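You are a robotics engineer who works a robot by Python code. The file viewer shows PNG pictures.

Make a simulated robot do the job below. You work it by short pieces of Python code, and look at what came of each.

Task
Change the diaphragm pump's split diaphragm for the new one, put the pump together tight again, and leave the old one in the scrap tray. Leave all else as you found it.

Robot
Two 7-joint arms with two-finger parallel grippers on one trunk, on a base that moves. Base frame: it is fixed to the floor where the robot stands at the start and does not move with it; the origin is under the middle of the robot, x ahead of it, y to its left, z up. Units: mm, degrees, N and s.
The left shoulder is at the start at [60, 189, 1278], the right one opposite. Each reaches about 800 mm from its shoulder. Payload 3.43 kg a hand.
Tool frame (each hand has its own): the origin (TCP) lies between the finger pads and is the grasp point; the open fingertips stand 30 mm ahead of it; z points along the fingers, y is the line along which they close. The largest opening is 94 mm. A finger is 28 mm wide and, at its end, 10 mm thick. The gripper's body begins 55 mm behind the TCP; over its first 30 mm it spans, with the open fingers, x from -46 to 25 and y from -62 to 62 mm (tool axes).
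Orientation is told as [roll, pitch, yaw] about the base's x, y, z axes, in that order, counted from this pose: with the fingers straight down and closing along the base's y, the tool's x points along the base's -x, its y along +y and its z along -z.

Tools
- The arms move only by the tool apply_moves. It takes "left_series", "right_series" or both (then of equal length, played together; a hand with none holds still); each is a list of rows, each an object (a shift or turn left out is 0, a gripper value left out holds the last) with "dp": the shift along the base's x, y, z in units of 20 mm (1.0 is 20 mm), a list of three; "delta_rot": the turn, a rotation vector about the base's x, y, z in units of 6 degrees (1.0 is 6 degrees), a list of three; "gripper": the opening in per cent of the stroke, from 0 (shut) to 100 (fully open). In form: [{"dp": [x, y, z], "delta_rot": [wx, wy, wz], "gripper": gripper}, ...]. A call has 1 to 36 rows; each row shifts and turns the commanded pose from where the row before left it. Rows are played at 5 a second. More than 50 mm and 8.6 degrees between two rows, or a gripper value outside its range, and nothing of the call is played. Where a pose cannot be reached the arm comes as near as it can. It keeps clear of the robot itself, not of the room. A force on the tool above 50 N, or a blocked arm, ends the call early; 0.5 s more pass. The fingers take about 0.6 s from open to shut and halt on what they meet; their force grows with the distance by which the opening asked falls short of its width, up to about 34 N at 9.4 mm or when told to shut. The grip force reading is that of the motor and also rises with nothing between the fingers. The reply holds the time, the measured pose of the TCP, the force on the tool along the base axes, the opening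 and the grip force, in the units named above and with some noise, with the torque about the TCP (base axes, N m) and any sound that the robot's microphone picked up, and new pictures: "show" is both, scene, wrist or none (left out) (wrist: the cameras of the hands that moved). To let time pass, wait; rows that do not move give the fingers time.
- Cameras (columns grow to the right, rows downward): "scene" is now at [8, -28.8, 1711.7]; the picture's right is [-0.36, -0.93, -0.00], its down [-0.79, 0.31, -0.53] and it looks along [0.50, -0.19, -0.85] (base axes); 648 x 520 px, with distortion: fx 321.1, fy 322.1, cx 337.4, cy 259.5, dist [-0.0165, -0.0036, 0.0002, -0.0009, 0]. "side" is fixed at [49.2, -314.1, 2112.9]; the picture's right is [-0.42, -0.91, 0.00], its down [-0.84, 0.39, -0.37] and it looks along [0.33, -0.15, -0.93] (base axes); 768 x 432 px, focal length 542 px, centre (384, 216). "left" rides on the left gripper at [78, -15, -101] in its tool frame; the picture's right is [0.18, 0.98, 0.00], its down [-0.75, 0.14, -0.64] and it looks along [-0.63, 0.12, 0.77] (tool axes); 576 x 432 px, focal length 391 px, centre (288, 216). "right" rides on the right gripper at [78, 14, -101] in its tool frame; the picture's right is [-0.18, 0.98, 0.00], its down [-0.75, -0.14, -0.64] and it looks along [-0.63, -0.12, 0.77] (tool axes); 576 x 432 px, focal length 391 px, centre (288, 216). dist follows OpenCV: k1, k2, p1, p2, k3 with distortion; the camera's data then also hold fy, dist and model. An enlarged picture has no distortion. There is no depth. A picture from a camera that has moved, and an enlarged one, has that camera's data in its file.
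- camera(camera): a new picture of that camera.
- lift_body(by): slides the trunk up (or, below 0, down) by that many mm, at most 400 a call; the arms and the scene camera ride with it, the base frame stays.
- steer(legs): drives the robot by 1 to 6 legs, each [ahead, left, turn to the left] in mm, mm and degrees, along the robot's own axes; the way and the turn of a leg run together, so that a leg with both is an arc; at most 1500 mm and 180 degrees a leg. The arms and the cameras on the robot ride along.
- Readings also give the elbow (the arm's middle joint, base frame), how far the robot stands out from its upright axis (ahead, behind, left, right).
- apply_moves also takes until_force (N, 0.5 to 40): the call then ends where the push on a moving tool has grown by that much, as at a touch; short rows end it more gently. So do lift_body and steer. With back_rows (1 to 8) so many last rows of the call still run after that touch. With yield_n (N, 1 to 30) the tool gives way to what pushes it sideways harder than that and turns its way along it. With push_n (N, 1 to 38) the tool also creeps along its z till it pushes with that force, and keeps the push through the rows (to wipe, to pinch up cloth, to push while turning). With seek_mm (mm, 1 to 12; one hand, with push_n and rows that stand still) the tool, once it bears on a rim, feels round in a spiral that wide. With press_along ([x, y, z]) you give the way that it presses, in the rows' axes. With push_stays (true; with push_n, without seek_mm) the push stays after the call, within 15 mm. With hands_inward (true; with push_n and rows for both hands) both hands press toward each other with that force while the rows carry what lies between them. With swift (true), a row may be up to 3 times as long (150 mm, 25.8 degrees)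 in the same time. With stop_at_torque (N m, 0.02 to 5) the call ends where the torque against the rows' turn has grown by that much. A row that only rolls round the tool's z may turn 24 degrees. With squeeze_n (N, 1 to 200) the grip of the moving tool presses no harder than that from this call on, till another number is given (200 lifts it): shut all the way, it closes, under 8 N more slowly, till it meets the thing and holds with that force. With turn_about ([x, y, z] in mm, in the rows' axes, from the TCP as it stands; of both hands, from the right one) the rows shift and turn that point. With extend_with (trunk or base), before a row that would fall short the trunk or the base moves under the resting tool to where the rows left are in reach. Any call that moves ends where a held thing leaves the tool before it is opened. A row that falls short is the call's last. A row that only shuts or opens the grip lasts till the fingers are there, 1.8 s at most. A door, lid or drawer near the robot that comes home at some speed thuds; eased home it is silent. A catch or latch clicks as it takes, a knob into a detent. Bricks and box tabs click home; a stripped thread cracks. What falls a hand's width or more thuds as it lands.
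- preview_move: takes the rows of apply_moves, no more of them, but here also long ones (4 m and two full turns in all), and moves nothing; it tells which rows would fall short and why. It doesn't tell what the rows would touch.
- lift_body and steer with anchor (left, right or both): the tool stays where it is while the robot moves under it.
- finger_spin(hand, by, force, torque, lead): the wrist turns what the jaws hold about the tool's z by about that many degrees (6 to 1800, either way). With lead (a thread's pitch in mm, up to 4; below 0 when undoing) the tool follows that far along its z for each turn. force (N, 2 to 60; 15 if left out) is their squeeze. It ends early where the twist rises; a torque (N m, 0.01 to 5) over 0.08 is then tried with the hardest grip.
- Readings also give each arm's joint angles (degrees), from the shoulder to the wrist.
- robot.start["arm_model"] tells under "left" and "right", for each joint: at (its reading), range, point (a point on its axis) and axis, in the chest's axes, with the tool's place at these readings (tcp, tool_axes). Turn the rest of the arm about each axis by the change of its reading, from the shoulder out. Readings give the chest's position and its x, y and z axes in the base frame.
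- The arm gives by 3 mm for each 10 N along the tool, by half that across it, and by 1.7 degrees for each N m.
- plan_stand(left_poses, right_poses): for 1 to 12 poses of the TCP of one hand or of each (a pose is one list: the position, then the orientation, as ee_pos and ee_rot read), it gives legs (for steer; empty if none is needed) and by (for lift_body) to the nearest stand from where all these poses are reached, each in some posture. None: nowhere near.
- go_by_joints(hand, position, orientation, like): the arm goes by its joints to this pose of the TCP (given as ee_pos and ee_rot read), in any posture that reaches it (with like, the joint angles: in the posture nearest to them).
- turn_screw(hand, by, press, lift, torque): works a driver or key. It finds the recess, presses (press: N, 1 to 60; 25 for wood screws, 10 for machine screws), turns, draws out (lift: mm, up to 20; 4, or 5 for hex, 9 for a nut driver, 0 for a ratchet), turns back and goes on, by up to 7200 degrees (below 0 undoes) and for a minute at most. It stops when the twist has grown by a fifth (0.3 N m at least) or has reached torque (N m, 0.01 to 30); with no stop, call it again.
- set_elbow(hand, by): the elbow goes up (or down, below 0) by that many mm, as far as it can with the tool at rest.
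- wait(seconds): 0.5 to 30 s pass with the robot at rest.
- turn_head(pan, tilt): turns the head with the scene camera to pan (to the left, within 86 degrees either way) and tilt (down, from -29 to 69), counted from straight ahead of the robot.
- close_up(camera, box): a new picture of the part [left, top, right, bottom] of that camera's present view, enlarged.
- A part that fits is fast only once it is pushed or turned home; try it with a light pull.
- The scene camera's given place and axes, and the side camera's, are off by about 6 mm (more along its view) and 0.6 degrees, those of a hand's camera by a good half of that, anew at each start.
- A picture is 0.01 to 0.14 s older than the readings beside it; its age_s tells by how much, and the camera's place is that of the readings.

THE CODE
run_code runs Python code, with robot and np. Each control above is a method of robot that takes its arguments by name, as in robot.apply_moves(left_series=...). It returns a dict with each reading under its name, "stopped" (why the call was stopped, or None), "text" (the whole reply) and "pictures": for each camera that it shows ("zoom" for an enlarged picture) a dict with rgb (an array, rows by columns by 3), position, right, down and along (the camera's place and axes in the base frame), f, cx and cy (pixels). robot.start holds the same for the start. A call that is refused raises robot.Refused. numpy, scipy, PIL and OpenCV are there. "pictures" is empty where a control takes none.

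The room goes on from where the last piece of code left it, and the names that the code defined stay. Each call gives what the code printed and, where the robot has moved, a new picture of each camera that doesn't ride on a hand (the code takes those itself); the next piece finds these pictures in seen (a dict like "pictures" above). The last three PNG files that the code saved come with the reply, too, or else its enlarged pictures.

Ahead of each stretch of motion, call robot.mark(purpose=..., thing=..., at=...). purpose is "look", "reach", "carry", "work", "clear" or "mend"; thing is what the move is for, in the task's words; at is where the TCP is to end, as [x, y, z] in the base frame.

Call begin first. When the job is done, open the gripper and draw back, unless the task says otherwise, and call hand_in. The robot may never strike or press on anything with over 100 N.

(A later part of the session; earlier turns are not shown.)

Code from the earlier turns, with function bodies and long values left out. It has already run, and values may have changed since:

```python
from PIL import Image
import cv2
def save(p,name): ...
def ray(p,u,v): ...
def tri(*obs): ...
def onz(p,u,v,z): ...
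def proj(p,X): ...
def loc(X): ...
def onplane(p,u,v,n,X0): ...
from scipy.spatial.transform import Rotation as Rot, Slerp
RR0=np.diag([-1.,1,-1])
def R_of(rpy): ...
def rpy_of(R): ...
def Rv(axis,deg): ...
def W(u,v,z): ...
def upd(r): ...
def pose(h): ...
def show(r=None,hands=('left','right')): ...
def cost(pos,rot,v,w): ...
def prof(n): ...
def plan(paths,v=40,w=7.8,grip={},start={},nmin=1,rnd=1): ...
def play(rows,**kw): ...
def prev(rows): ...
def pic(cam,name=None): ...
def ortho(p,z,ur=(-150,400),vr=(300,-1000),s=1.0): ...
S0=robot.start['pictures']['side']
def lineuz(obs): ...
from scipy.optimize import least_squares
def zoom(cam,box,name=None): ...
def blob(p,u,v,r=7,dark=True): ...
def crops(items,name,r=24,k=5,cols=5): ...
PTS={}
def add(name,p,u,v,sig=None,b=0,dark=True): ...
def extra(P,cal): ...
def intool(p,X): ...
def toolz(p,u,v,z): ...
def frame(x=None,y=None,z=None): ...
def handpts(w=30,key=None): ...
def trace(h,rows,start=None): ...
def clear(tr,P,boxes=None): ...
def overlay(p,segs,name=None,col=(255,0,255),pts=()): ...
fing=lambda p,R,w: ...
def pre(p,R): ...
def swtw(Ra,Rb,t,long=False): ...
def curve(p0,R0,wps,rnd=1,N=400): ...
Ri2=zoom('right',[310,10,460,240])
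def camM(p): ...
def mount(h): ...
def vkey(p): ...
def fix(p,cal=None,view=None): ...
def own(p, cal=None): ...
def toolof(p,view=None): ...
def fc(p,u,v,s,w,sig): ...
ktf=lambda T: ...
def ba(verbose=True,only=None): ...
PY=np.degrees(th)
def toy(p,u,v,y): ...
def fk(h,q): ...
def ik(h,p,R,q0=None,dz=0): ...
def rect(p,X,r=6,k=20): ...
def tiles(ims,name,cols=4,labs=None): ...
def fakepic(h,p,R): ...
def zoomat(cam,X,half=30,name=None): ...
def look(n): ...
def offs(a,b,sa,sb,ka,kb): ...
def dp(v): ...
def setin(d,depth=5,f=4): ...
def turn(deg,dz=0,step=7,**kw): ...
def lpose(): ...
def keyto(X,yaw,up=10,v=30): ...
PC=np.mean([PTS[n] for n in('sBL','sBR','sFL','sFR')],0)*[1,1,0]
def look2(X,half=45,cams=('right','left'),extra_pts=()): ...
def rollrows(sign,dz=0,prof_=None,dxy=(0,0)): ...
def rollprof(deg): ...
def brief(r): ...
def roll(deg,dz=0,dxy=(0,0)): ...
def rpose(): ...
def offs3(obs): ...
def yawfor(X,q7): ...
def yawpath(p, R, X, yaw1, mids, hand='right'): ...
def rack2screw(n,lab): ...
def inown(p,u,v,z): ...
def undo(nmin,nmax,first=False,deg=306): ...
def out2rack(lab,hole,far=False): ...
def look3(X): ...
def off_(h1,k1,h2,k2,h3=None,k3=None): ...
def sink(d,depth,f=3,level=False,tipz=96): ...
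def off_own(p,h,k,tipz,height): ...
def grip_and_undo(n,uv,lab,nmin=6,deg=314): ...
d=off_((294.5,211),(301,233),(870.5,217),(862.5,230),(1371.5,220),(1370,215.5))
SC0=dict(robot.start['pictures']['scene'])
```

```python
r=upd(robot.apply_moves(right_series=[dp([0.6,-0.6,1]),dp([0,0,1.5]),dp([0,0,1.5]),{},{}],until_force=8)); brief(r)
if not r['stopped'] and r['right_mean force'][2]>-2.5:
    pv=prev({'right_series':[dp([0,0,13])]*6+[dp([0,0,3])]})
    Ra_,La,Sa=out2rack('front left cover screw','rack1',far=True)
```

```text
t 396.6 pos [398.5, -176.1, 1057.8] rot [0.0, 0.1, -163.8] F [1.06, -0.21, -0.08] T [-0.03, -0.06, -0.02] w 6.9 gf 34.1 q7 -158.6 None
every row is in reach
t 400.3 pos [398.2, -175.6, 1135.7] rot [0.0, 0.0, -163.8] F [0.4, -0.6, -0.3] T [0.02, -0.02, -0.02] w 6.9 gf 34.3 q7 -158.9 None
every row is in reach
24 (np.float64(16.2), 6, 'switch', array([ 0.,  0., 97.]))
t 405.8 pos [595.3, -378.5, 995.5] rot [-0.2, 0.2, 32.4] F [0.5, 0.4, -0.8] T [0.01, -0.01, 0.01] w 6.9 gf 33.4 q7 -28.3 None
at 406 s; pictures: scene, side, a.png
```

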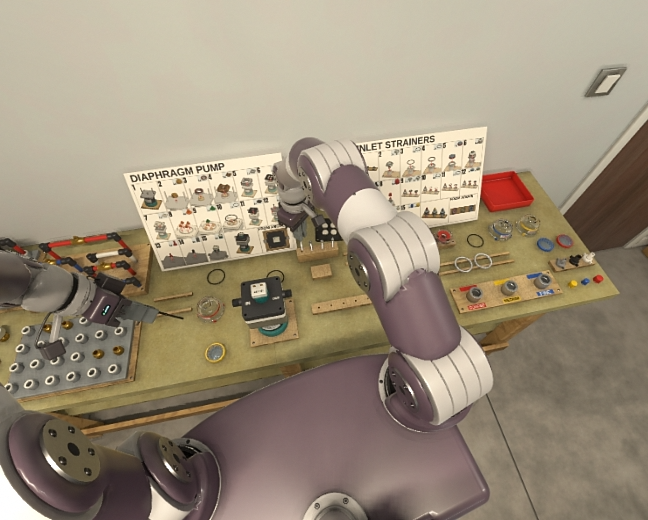

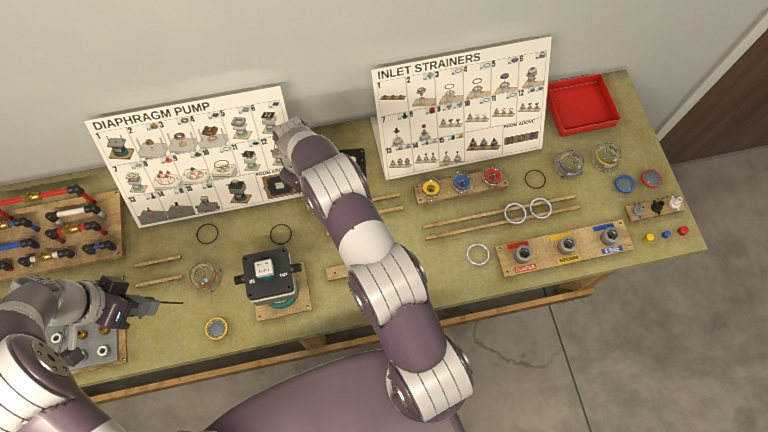

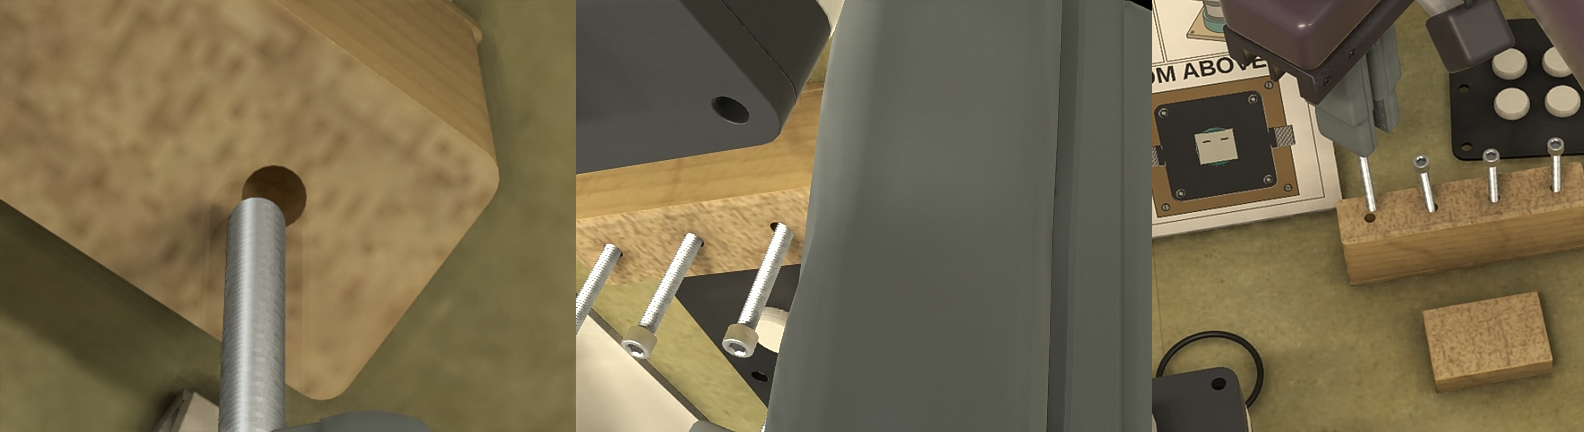

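```python
d1=off_((274,196),(256.5,222),None,None,(1370,218),(1372,208))
d2=off_own(Ra_,(274,196),(256.5,222),96.3,8.7)
d=(d1+d2)/2
r,s=sink(d,41)
Ra_,La,Sa=look3(PTS['rack1'])
```

```text
hole [ 596.7  -376.59  887.13] [0.6, 0.6] tip [ 596.34 -378.33  895.59] [0.6, 0.6] tip-hole [-0.36 -1.74  8.46] tip in tool [ -2.11   0.52 100.61]
tip [ 0.23  0.76 96.3 ] hole [ -1.2    2.01 105.  ] d [-0.52 -1.77  8.71]
t 407.5 pos [596.9, -374.7, 987.8] rot [-0.2, 0.2, 32.4] F [0.5, -0.4, 0.7] T [-0.02, -0.03, -0.01] w 6.9 gf 34.0 q7 -27.9 stopped in row 6 (right hand): the force on the tool changed by as much as was asked; the commanded pose now lies on the row's line, as far along as the tool got
tip below top -0.6771139580740488
at 407 s; pictures: scene, side, a.png
```

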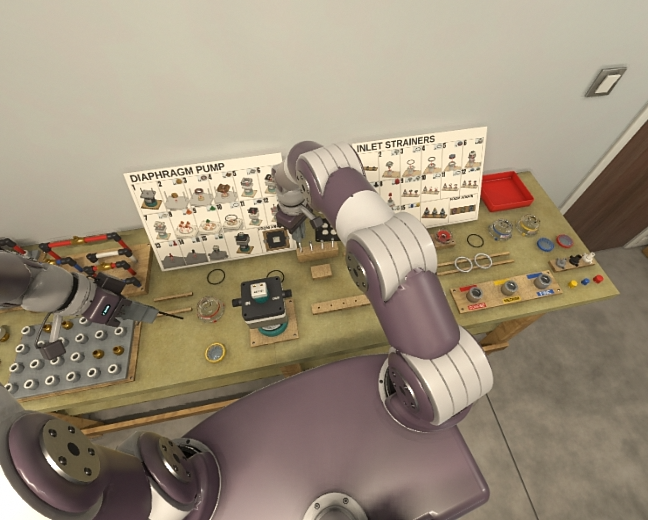

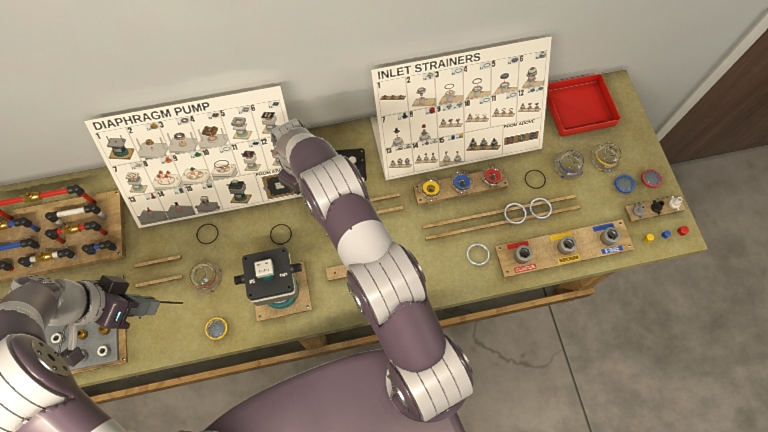

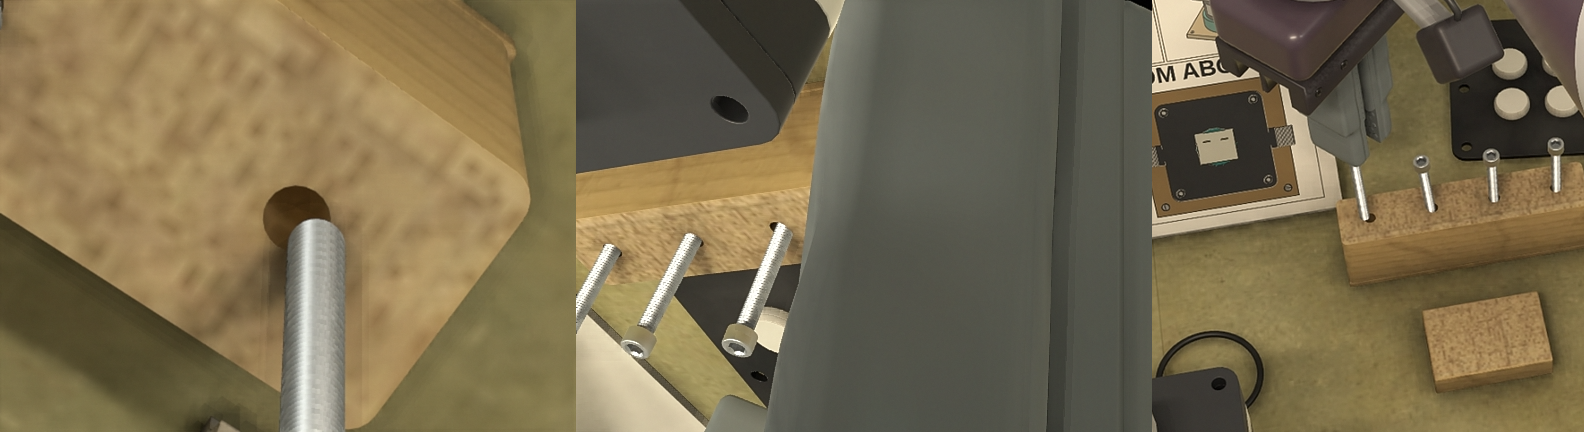

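```python
d=off_own(Ra_,(297,217),(316,244),96.3,0.7); z0=rpose()[0][2]
r=upd(robot.apply_moves(right_series=[dp([-d[0]*.6,-d[1]*.6,1]),dp([-d[0]*.4,-d[1]*.4,0]),{},dp([0,0,-1]),dp([0,0,-1.5]),dp([0,0,-2.5])]+[dp([0,0,-4.8])]*8,until_force=3)); brief(r); print(z0-rpose()[0][2])
Ra_,La,Sa=look3(PTS['rack1'])
```

```text
tip [ 0.41  0.76 96.3 ] hole [ 2.72 -0.45 97.  ] d [1.31 2.26 0.69]
t 410.9 pos [596.6, -376.4, 953.4] rot [-0.2, 0.2, 32.4] F [-0.4, 0.1, 2.0] T [-0.02, -0.04, 0.0] w 6.9 gf 34.0 q7 -28.2 stopped in row 14 (right hand): the force on the tool changed by as much as was asked; the commanded pose now lies on the row's line, as far along as the tool got
34.83777719775594
at 411 s; pictures: scene, side, a.png
```

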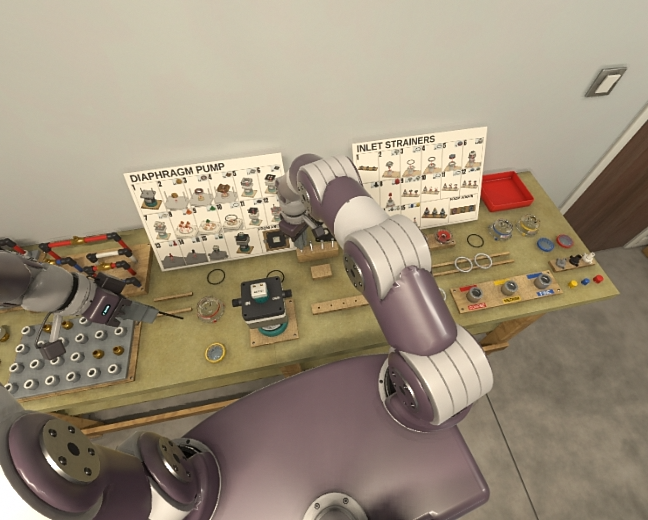

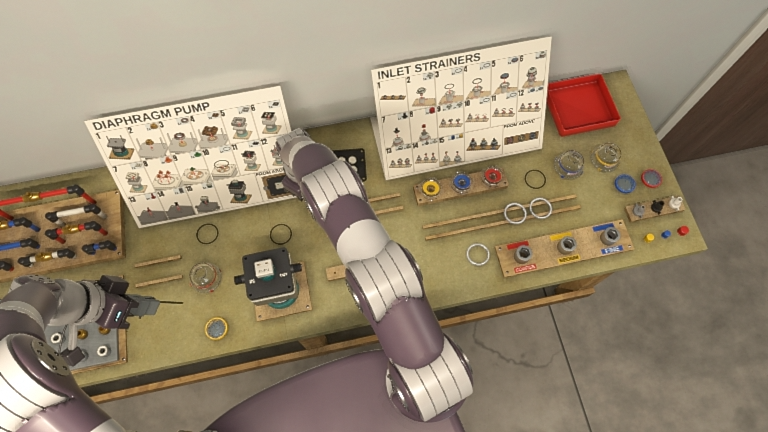

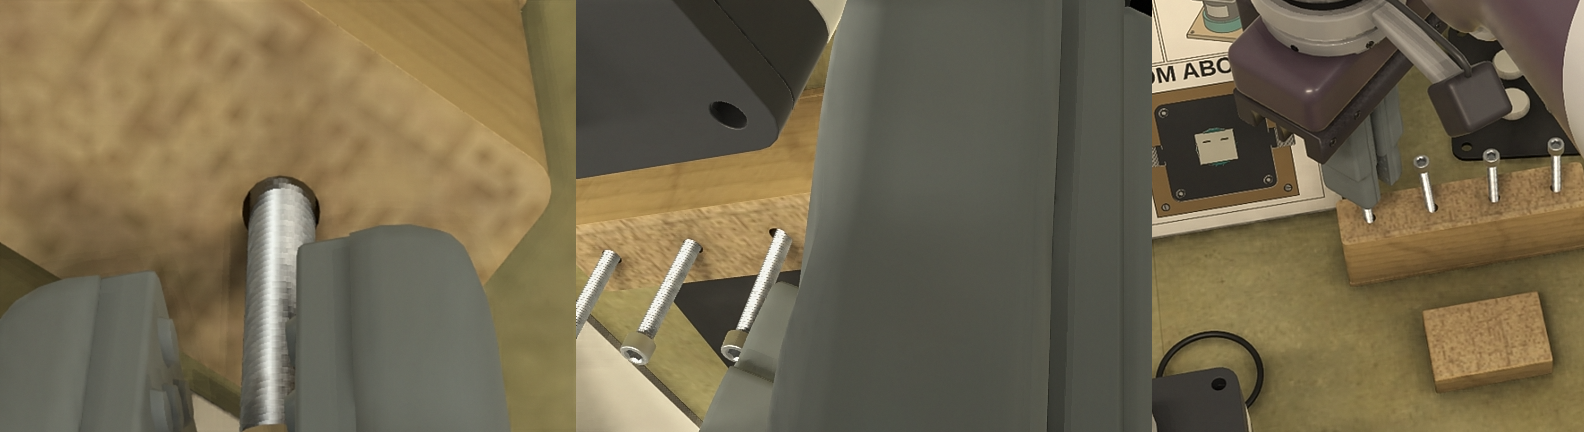

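```python
im=ortho(fix(S0),850,ur=(-160,380),vr=(150,-550),s=1.5).copy()
for u in range(-150,380,50):
    y=int((380-u)*1.5); cv2.line(im,(0,y),(1050,y),(0,255,255),1); cv2.putText(im,str(u),(2,y-2),0,0.45,(0,0,255),1)
for v in range(150,-550,-50):
    x=int((150-v)*1.5); cv2.line(im,(x,0),(x,810),(0,255,255),1); cv2.putText(im,str(v),(x+2,805),0,0.45,(0,0,255),1)
Image.fromarray(im).save('a.png')
def boxsegs(u0,u1,v0,v1,z0,z1):
    c=[(u0,v0),(u1,v0),(u1,v1),(u0,v1),(u0,v0)]
    return [[W(a,b,z) for a,b in c] for z in(z0,z1)]+[[W(a,b,z0),W(a,b,z1)] for a,b in c[:4]]
def ring(u,v,z,r): return [W(u+r*np.cos(a),v+r*np.sin(a),z) for a in np.linspace(0,2*np.pi,40)]
Lp=zoomat('left',W(0,0,1020),70)
segs=boxsegs(-14,14,-17.5,17.5,1042,1057)+boxsegs(-49,49,-49,49,997,1018)+boxsegs(-49,49,-49,49,980,983)+[ring(0,0,1042,18.5),ring(0,0,1020,18.5)]
overlay(Lp,segs,'b.png'); overlay(Ri2,segs,'c.png');
```

```text
at 411 s; pictures: a.png, b.png, c.png
```

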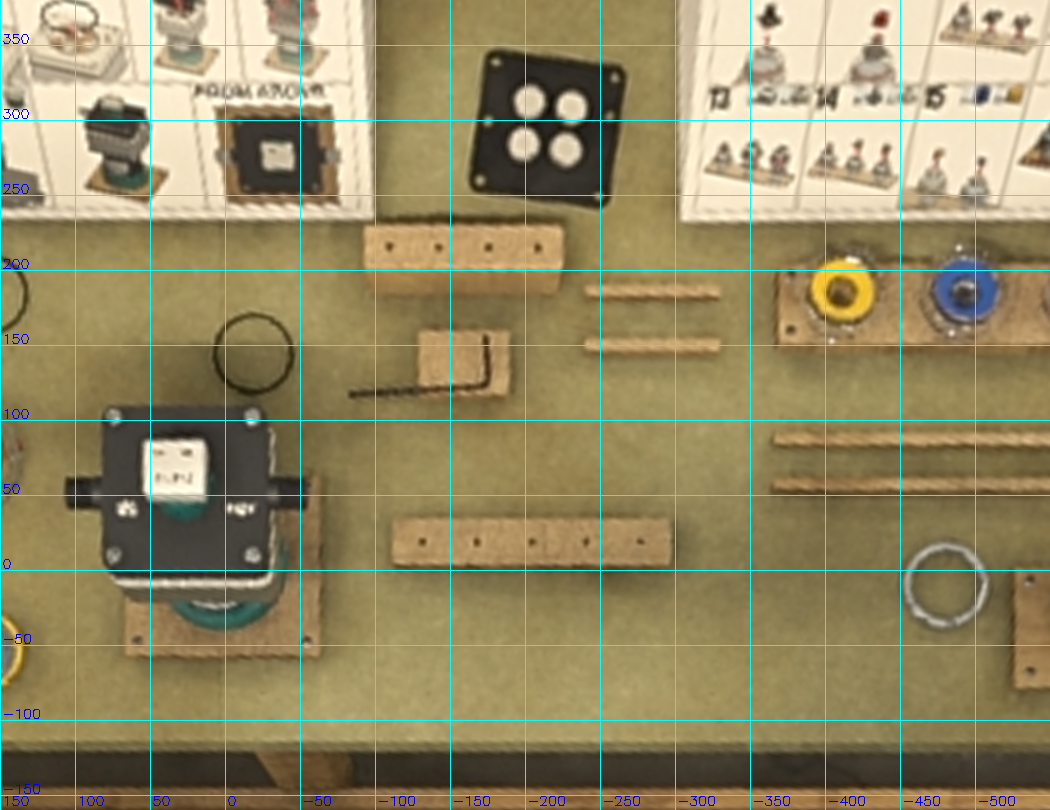

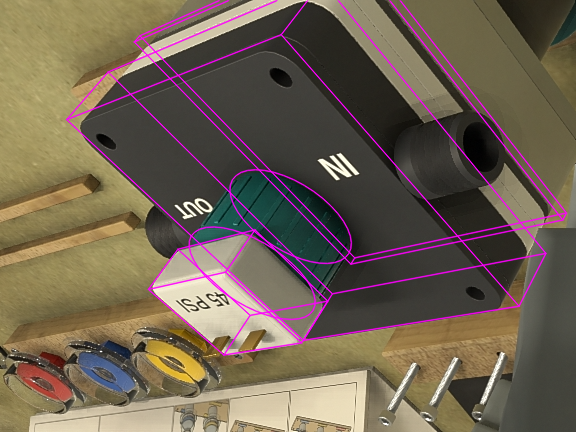

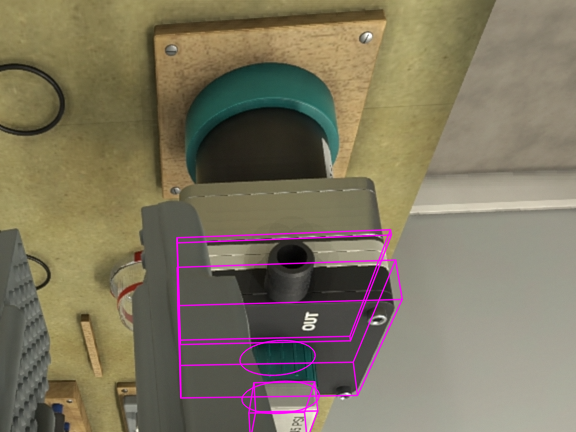

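```python
def settle(rows,n=2): return {k:v+[{}]*n for k,v in rows.items()}
p,R=rpose(); Rc_=R_of([0,0,PY]); tgt=W(0,0,1074)
rows=plan({'right':[(p+[0,0,30],R),(p+(tgt-p)*[.25,.25,0]+[0,0,1065-p[2]],swtw(R,Rc_,0.4)),(tgt+(p-tgt)*[.12,.12,0]+[0,0,48],Rc_),(tgt+[0,0,24],Rc_),(tgt,Rc_)]},start={'right':(p,R)},grip={'right':(54,0.3)},v=35)
pv=prev(rows); tr=trace('right',rows['right_series'],(p,R)); print(len(tr),clear(tr[:-2],handpts(54)),[np.round(loc(a)).astype(int).tolist() for a,b in tr])
if 'every row' in pv['text']:
    robot.mark(purpose='clear',thing='cover screw in the rack',at=(p+[0,0,30]).tolist())
    upd(robot.apply_moves(right_series=[{'gripper':17}]))
    robot.mark(purpose='reach',thing='pump cover, by its switch block',at=tgt.tolist())
    r=play(settle(rows)); brief(r); print(loc(pose('right')[0]))
    Rq=pic('right','a.png'); Lp=zoomat('left',W(0,0,1040),70,'b.png')
```

```text
every row is in reach
14 (np.float64(19.2), 11, 'switch', array([-14.,  37.,  30.])) [[197, -112, 953], [197, -112, 964], [197, -112, 985], [188, -107, 1015], [172, -98, 1040], [151, -86, 1062], [128, -73, 1080], [104, -59, 1095], [79, -45, 1108], [52, -30, 1117], [25, -14, 1122], [2, -1, 1105], [0, 0, 1085], [0, 0, 1074]]
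t 414.7 pos [427.9, -223.0, 1074.2] rot [0.0, 0.1, -12.4] F [-0.16, 0.41, -0.55] T [-0.01, 0.04, 0.02] w 54.2 gf 0.1 q7 41.3 None
[  -0.79    0.8  1074.2 ]
at 415 s; pictures: scene, side, a.png, b.png
```

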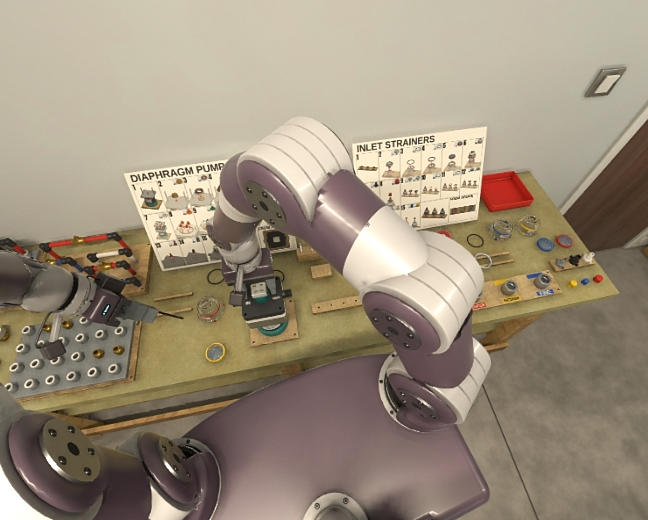

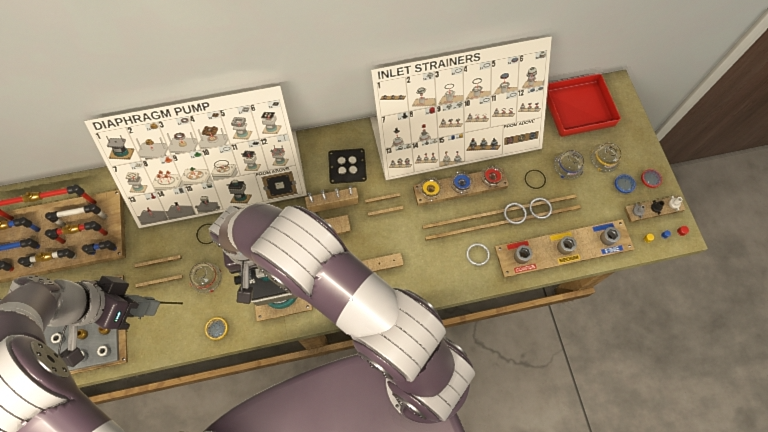

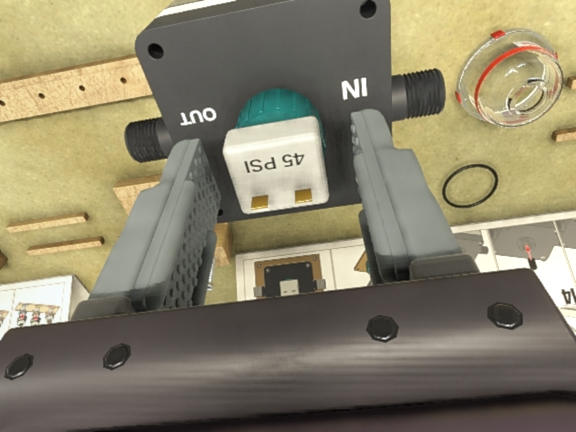

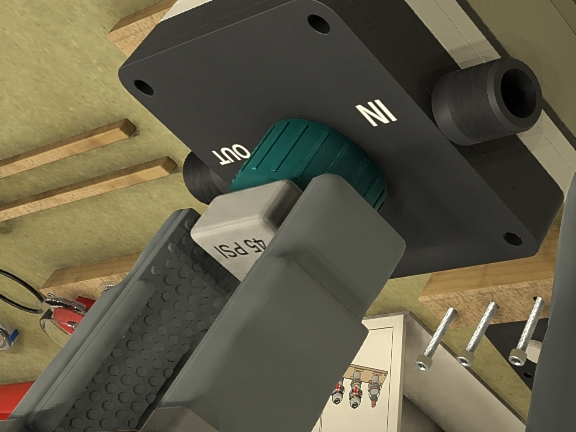

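```python
print(inown(Rq,155,51,56.2),inown(Rq,367,8,56.2))
r=upd(robot.apply_moves(right_series=[{'gripper':0},{},{}],squeeze_n=200)); brief(r)
COV0=rpose(); COVPIC=pic('right'); COVL=zoomat('left',W(0,0,1000),75)
robot.mark(purpose='carry',thing='pump cover',at=W(-55,-370,927).tolist())
r=upd(robot.apply_moves(right_series=[dp([0,0,2]),dp([0,0,4]),dp([0,0,5]),dp([0,0,5]),dp([0,0,6]),dp([0,0,7]),dp([0,0,7]),{},{}],until_force=12)); brief(r)
Rq=pic('right','a.png'); Lp=zoomat('left',W(0,0,1010),75,'b.png')
```

```text
[ 39.51 -41.37  56.2 ] [39.95 38.69 56.2 ]
t 415.6 pos [428.5, -223.2, 1073.4] rot [0.0, 0.2, -12.4] F [0.56, -0.95, -0.08] T [0.02, -0.03, 0.01] w 32.6 gf 34.1 q7 41.2 None
t 417.8 pos [427.2, -221.6, 1110.3] rot [0.1, 0.2, -12.4] F [-0.18, -0.36, -1.79] T [0.03, -0.01, 0.0] w 32.6 gf 33.6 q7 41.2 None
at 418 s; pictures: scene, side, a.png, b.png
```

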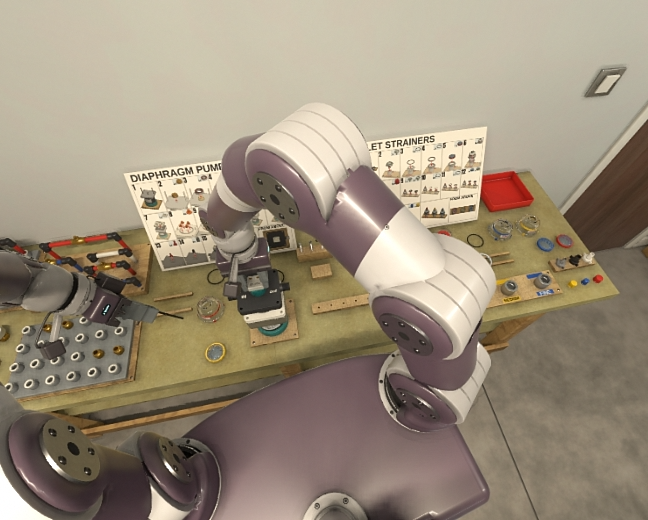

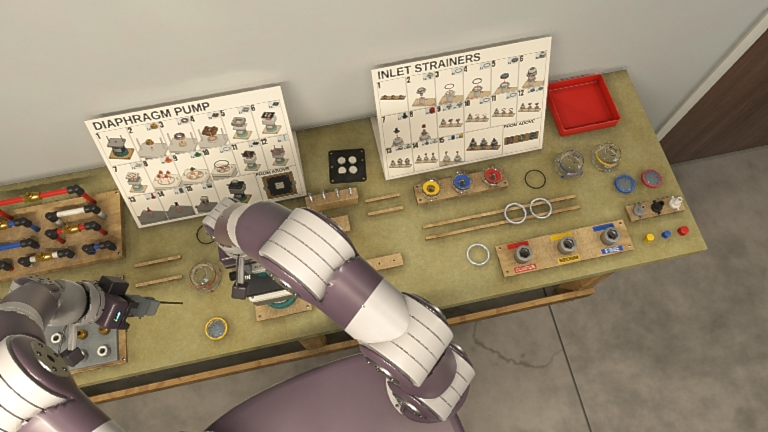

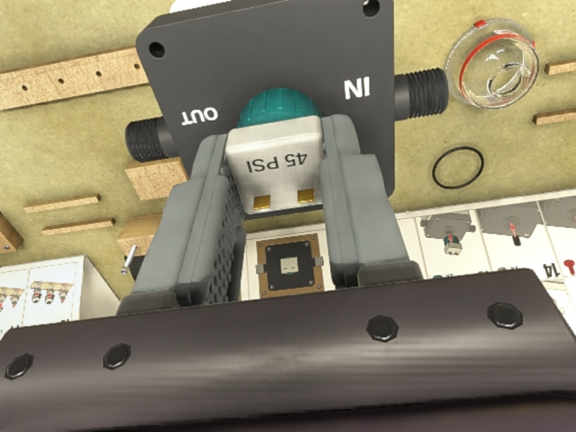

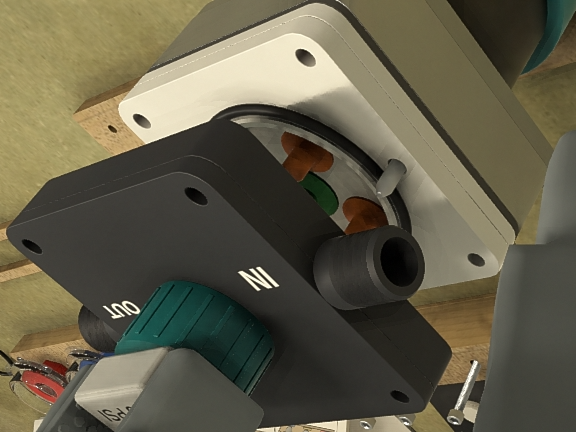

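```python
p,R=pose('right'); tgt=W(-52,-370,937)
rows=plan({'right':[(W(-12,-130,1105),R),(W(-45,-320,1010),R),(tgt,R)]},v=35)
pv=prev(rows); tr=trace('right',rows['right_series'])
CP=np.array([[x,y,z] for x in(-48,0,48) for y in (-48,48) for z in (56,77)]+[[0,72,76],[0,-72,76]],float)
BOX2={'pump':([-49,-49,850],[49,49,1012]),'strip':([0,-300,850],[36,-110,864])}
print(clear(tr,CP,BOX2))
if 'every row' in pv['text']:
    r=play(rows); brief(r)
    r=upd(robot.apply_moves(right_series=[dp([0,0,-3])]*6,until_force=3)); brief(r)
    Rq=pic('right','a.png'); Lp=zoomat('left',W(0,0,997),60,'b.png'); Sp=zoomat('scene',W(0,0,997),30,'c.png')
```

```text
every row is in reach
(np.float64(18.0), 14, 'strip', array([-48.,  48.,  77.]))
t 421.3 pos [300.8, -577.4, 934.3] rot [0.1, 0.2, -12.4] F [-0.3, 0.3, -0.9] T [-0.03, 0.03, -0.03] w 32.6 gf 33.8 q7 -27.3 None
t 423.0 pos [300.4, -576.8, 924.8] rot [0.1, 0.2, -12.4] F [0.4, 0.0, -0.2] T [0.04, -0.01, 0.01] w 32.6 gf 33.7 q7 -29.4 stopped in row 6 (right hand): the force on the tool changed by as much as was asked; the commanded pose now lies on the row's line, as far along as the tool got
at 423 s; pictures: scene, side, a.png, b.png, c.png
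```

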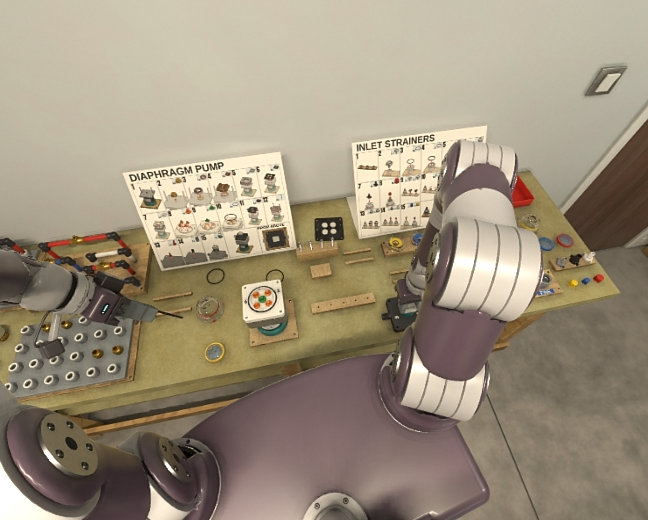

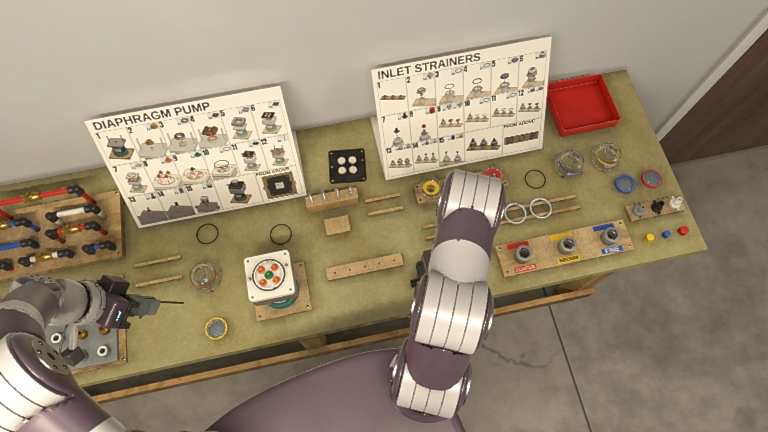

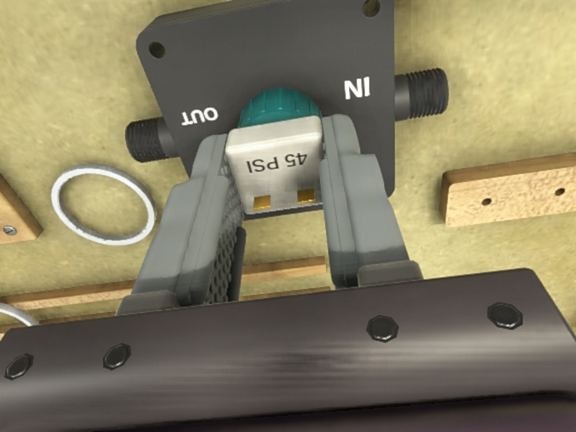

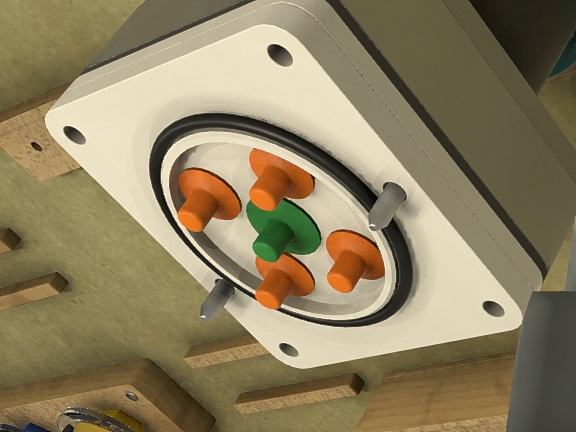

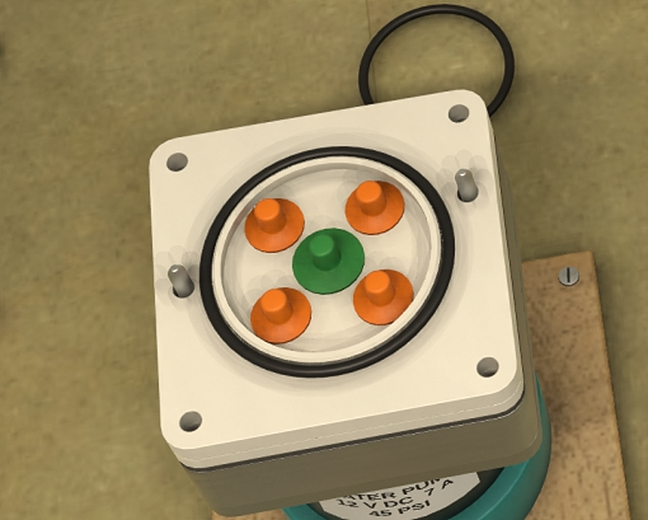

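```python
Ap=zoomat('side',W(0,0,997),36,'a.png')
Lp2=zoomat('left',W(0,0,997),36,'b.png')
tiles([rect(Sp,W(0,0,997),r=60,k=5),rect(Ap,W(0,0,997),r=60,k=5)],'c.png',cols=2)
```

```text
at 423 s; pictures: a.png, b.png, c.png
```

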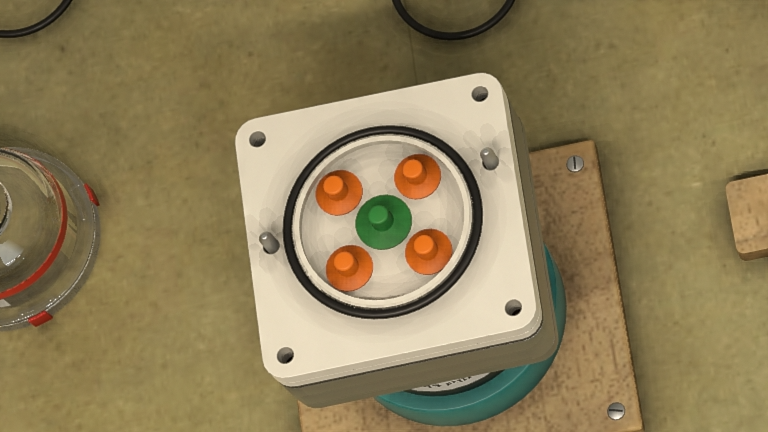

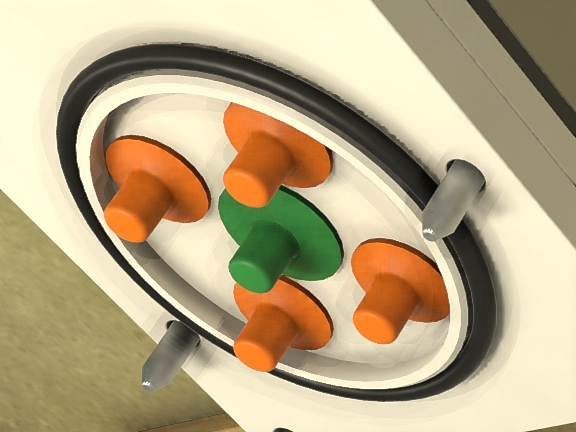

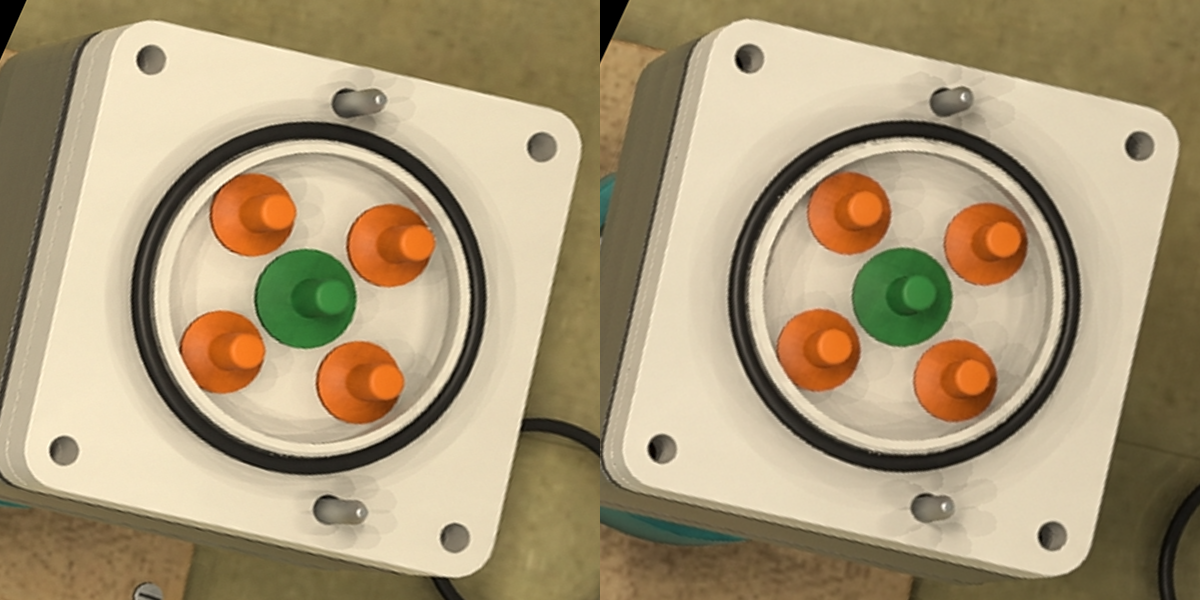

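```python
ft={'hFL':((191,421),(285,355),None,(280,55)),'hFR':((487,367),(513,307),None,(74,135)),'hBL':((177,161),(257,139),None,(493,308)),'hBR':((459,113),(479,94),None,(289,350)),
'green':((322,245),(378,213),(249,276),None),'oFL':((275,300),(344,260),(243,189),None),'oFR':((378,283),(425,243),(124,223),None),'oBL':((267,210),(334,184),(375,327),None),'oBR':((370,192),(414,168),(253,355),None),
'pinL':((177,270),(266,238),(429,235),None),'pinR':((463,174),(487,153),(147,385),None),
'greenbase':((328,261),(384,222),(281,231),None),'oFRbase':((383,297),(429,252),(158,179),None)}
FT={}
for n,(s,a,l2,l) in ft.items():
    o=[(fix(Sp),*s),(fix(Ap),*a)]+([(fix(Lp2),*l2)] if l2 else [(fix(Lp),*l)])
    X,e=tri(*o); FT[n]=X; print(n,loc(X),e)
```

```text
hFL [-40.55  39.97 999.49] [0.2, 0.2, 0.2]
hFR [-40.73 -39.73 999.77] [0.3, 0.0, 0.2]
hBL [ 39.29  39.9  999.51] [0.2, 0.2, 0.1]
hBR [ 39.14 -39.83 999.6 ] [0.4, 0.4, 0.5]
green [  -0.54   -0.11 1010.23] [0.3, 0.2, 0.2]
oFL [ -14.66   13.66 1010.33] [0.3, 0.2, 0.3]
oFR [ -14.69  -14.35 1009.89] [0.5, 0.2, 0.3]
oBL [  13.48   13.85 1009.84] [0.4, 0.1, 0.4]
oBR [  13.32  -14.45 1009.88] [0.3, 0.1, 0.4]
pinL [  -0.67   39.16 1010.96] [0.4, 0.5, 0.8]
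pinR [  13.12  -40.41 1011.13] [0.3, 0.3, 0.6]
greenbase [  -0.7     0.03 1000.35] [0.2, 0.3, 0.5]
oFRbase [ -14.78  -13.94 1000.31] [0.1, 0.3, 0.4]
at 423 s; pictures: none, as the robot has not moved
```

```python
PC=np.mean([FT[n] for n in('hFL','hFR','hBL','hBR')],0)*[1,1,0]*0.5+PC*0.5
q=fix(Lp2)
def circfit(p,pts_,c):
    f=lambda x:[np.hypot(*(onz(fix(p),u,v,x[0])-c)[:2])-x[1] for u,v in pts_]
    s=least_squares(f,[1002,30]); return s.x,s.fun
cc=np.mean([FT[n] for n in('hFL','hFR','hBL','hBR')],0)
print('wall top inner',circfit(Lp2,[(150,94),(91,150),(120,245),(200,320),(350,378),(450,320),(400,205),(300,128)],cc))
print('wall top outer',circfit(Lp2,[(150,75),(77,150),(110,250),(350,389),(468,320),(410,195),(300,112)],cc))
overlay(Lp2,[[cc*[1,1,0]+[r*np.cos(a),r*np.sin(a),z] for a in np.linspace(0,6.3,60)] for r,z in((28.7,1003.5),(31.3,1003.5),(33.5,1002.8))],'a.png');
```

```text
wall top inner (array([1003.8 ,   29.09]), array([-0.46, -0.61,  0.5 ,  0.27, -0.36,  0.12,  0.46,  0.09]))
wall top outer (array([1003.51,   31.89]), array([-0.36, -1.12,  0.94, -0.12,  0.04,  0.48,  0.14]))
at 423 s; pictures: a.png
```

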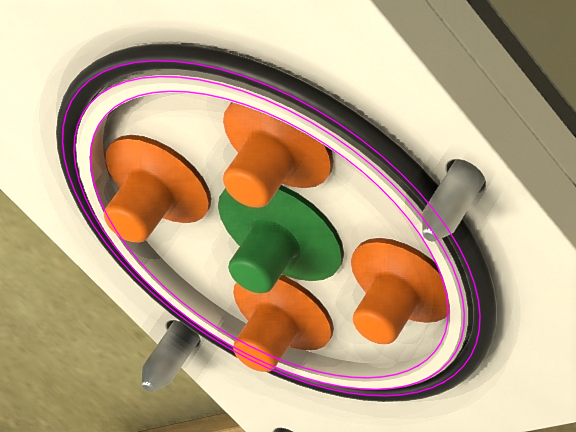

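```python
COVSET=rpose()
p,R=COVSET; Rp_=R_of([0,0,PY-45]); tgt=W(0,0,1050)
rows=plan({'right':[(p+[0,0,32],R),(W(-40,-280,1030),swtw(R,Rp_,0.35)),(W(-10,-70,1085),swtw(R,Rp_,0.9)),(tgt+[0,0,12],Rp_),(tgt,Rp_)]},start={'right':(p,R)},v=38)
pv=prev(rows); tr=trace('right',rows['right_series'],(p,R)); print(len(tr),clear(tr,handpts(57),BOX2))
if 'every row' in pv['text']:
    robot.mark(purpose='clear',thing='pump cover',at=(p+[0,0,32]).tolist())
    upd(robot.apply_moves(right_series=[{'gripper':60}]))
    robot.mark(purpose='reach',thing='valve plate',at=W(0,0,1034.3).tolist())
    r=play(settle(rows,3)); brief(r); print(loc(pose('right')[0]))
    Rq=pic('right','a.png'); Lp=zoomat('left',W(0,0,1010),45,'b.png')
```

```text
every row is in reach
16 (np.float64(8.0), 15, 'pump', array([-14. , -38.5,  30. ]))
t 427.4 pos [427.8, -222.6, 1048.0] rot [0.0, -0.2, -57.5] F [0.2, -0.16, -0.27] T [-0.04, -0.02, -0.02] w 56.5 gf 0.0 q7 87.3 None
[  -0.62    1.13 1048.  ]
at 427 s; pictures: scene, side, a.png, b.png
```

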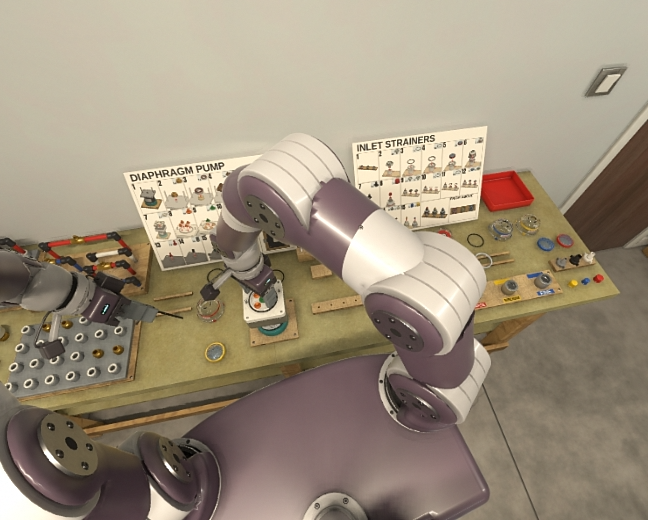

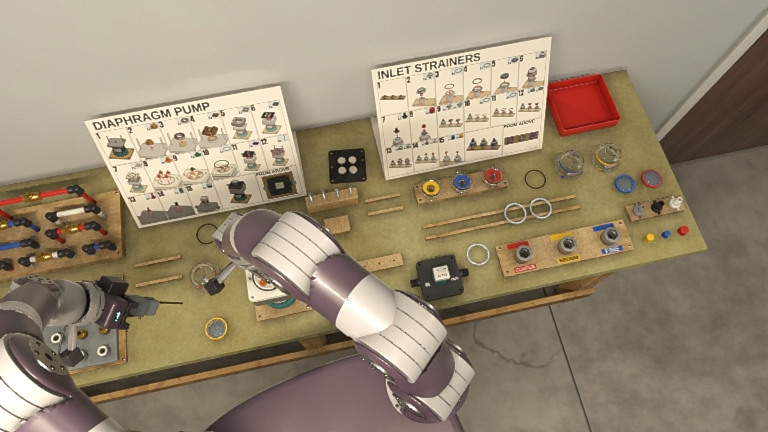

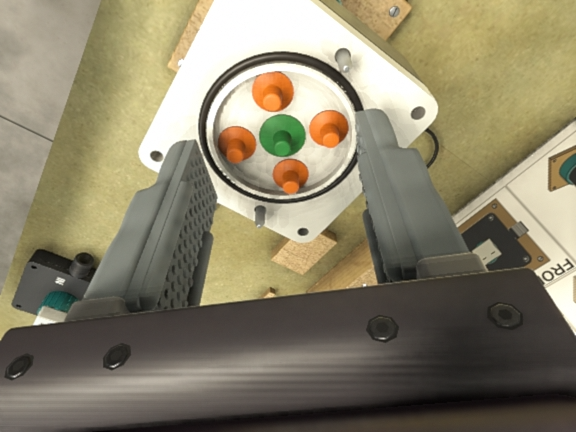

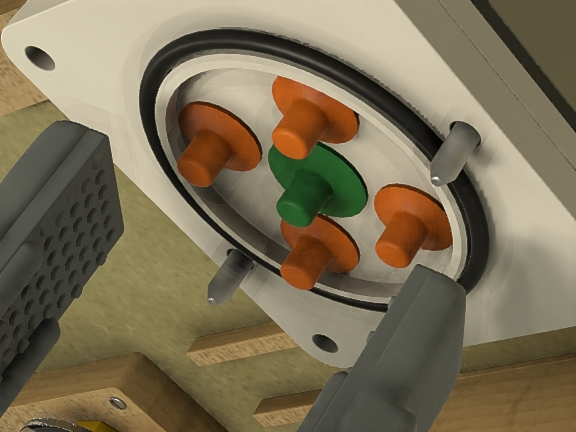

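```python
def fitpose(p,model,uv,x0,tilt=False):
    # model: points in part frame (u,v,z up); returns part origin in tool frame, yaw etc.
    q=own(p); model=np.array(model,float)
    def T(x): return Rot.from_euler('xyz',[x[4],x[5],x[3]] if tilt else [0,0,x[3]],degrees=True).as_matrix()@RR0
    f=lambda x:np.concatenate([proj(q,x[:3]+T(x)@m)-np.array(w) for m,w in zip(model,uv)])
    s=least_squares(f,list(x0)+([0,0] if tilt else [])); return s.x,np.abs(s.fun).max()
uv=[blob(Rq,156,156,8),blob(Rq,418,113,10),blob(Rq,303,232,7),(272,100.5),(235,155.5),(332,137.5),(291,186),(282,149)]
model=[[-40,-40,0],[40,40,0],[40,-40,0],[-14,14,10.4],[-14,-14,10.4],[14,14,10.4],[14,-14,10.4],[0,0,10.5]]
x,e=fitpose(Rq,model,uv,[0,0,48,-45]); print(x,e)
p,R=pose('right'); e=R@[x[0],x[1],0]; dz=x[2]-34
robot.mark(purpose='reach',thing='valve plate',at=(p+e-[0,0,dz-0.6]).tolist())
r=upd(robot.apply_moves(right_series=[dp([e[0],e[1],-(dz-4)*.5]),dp([0,0,-(dz-4)*.5]),dp([0,0,-1.5]),dp([0,0,-1.2]),dp([0,0,-0.7]),{},{}],until_force=2.5)); brief(r)
Rq=pic('right','a.png'); Lp=zoomat('left',W(0,0,1010),45,'b.png')
uv=[blob(Rq,*proj(own(Rq),np.array([0,0,34.6])+Rot.from_euler('z',x[3],degrees=True).as_matrix()@RR0@np.array(m,float)),9) for m in model[1:3]]; print(uv)
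```

```text
[ -1.4    0.13  51.41 -45.03] 1.781630674178217
t 429.3 pos [427.5, -222.9, 1033.2] rot [0.0, -0.2, -57.5] F [-0.1, 0.3, -0.8] T [-0.02, 0.0, 0.03] w 56.5 gf 0.1 q7 87.2 stopped in row 6 (right hand): the force on the tool changed by as much as was asked; the commanded pose now lies on the row's line, as far along as the tool got
[(np.float64(428.39986952919077), np.float64(130.12206660883913)), (np.float64(303.07279043567723), np.float64(252.93716661753072))]
at 429 s; pictures: scene, side, a.png, b.png
```

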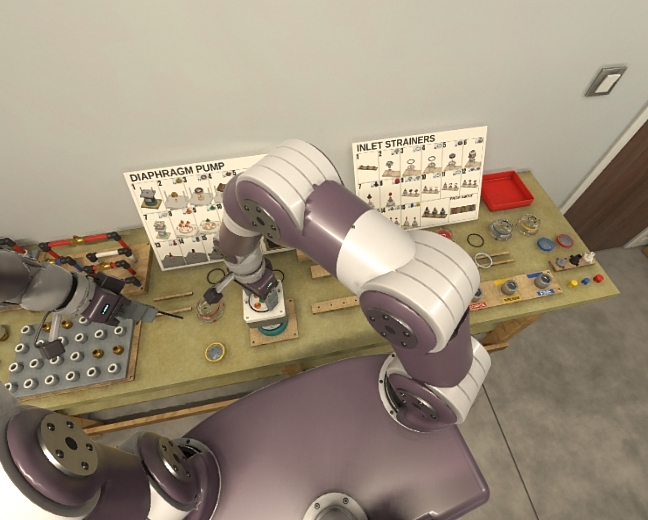

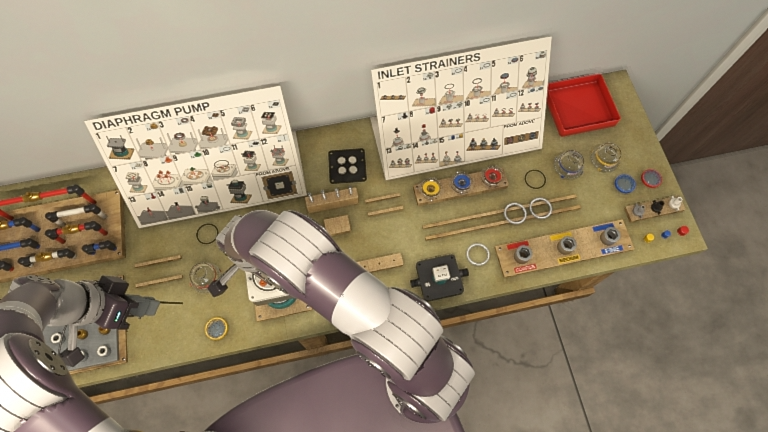

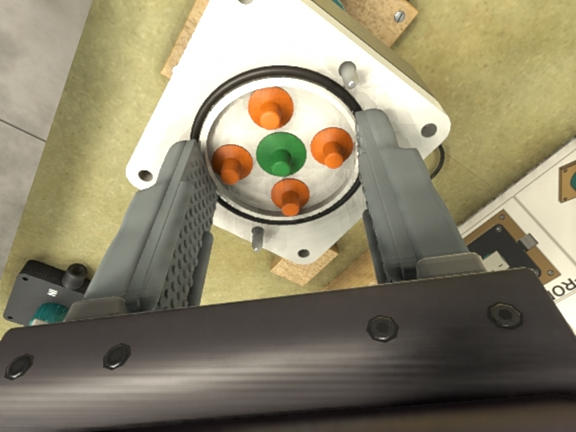

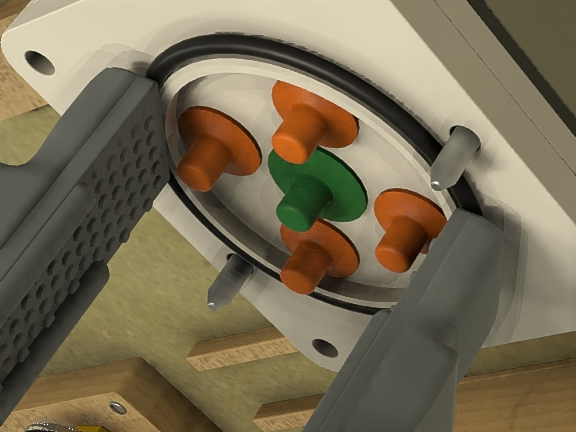

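```python
r=upd(robot.apply_moves(right_series=[{'gripper':0},{},{}],squeeze_n=10)); brief(r)
VP0=rpose(); VPPIC=pic('right'); VPL=zoomat('left',W(0,0,995),60)
robot.mark(purpose='carry',thing='valve plate',at=W(-55,-190,897).tolist())
r=upd(robot.apply_moves(right_series=[dp([0,0,1]),dp([0,0,1.5]),dp([0,0,2]),dp([0,0,2]),{},{},{}],until_force=5)); brief(r)
Rq=pic('right','a.png'); Lp=zoomat('left',W(0,0,995),60,'b.png')
```

```text
t 434.9 pos [427.9, -223.3, 1033.6] rot [0.0, -0.1, -57.5] F [0.25, -0.65, 2.03] T [-0.01, -0.01, -0.01] w 44.8 gf 6.7 q7 87.0 None
t 436.5 pos [428.5, -222.7, 1039.9] rot [-0.2, -0.1, -57.7] F [-0.89, -0.23, -1.0] T [-0.04, 0.06, -0.03] w 43.5 gf 6.4 q7 86.8 None
at 437 s; pictures: scene, side, a.png, b.png
```

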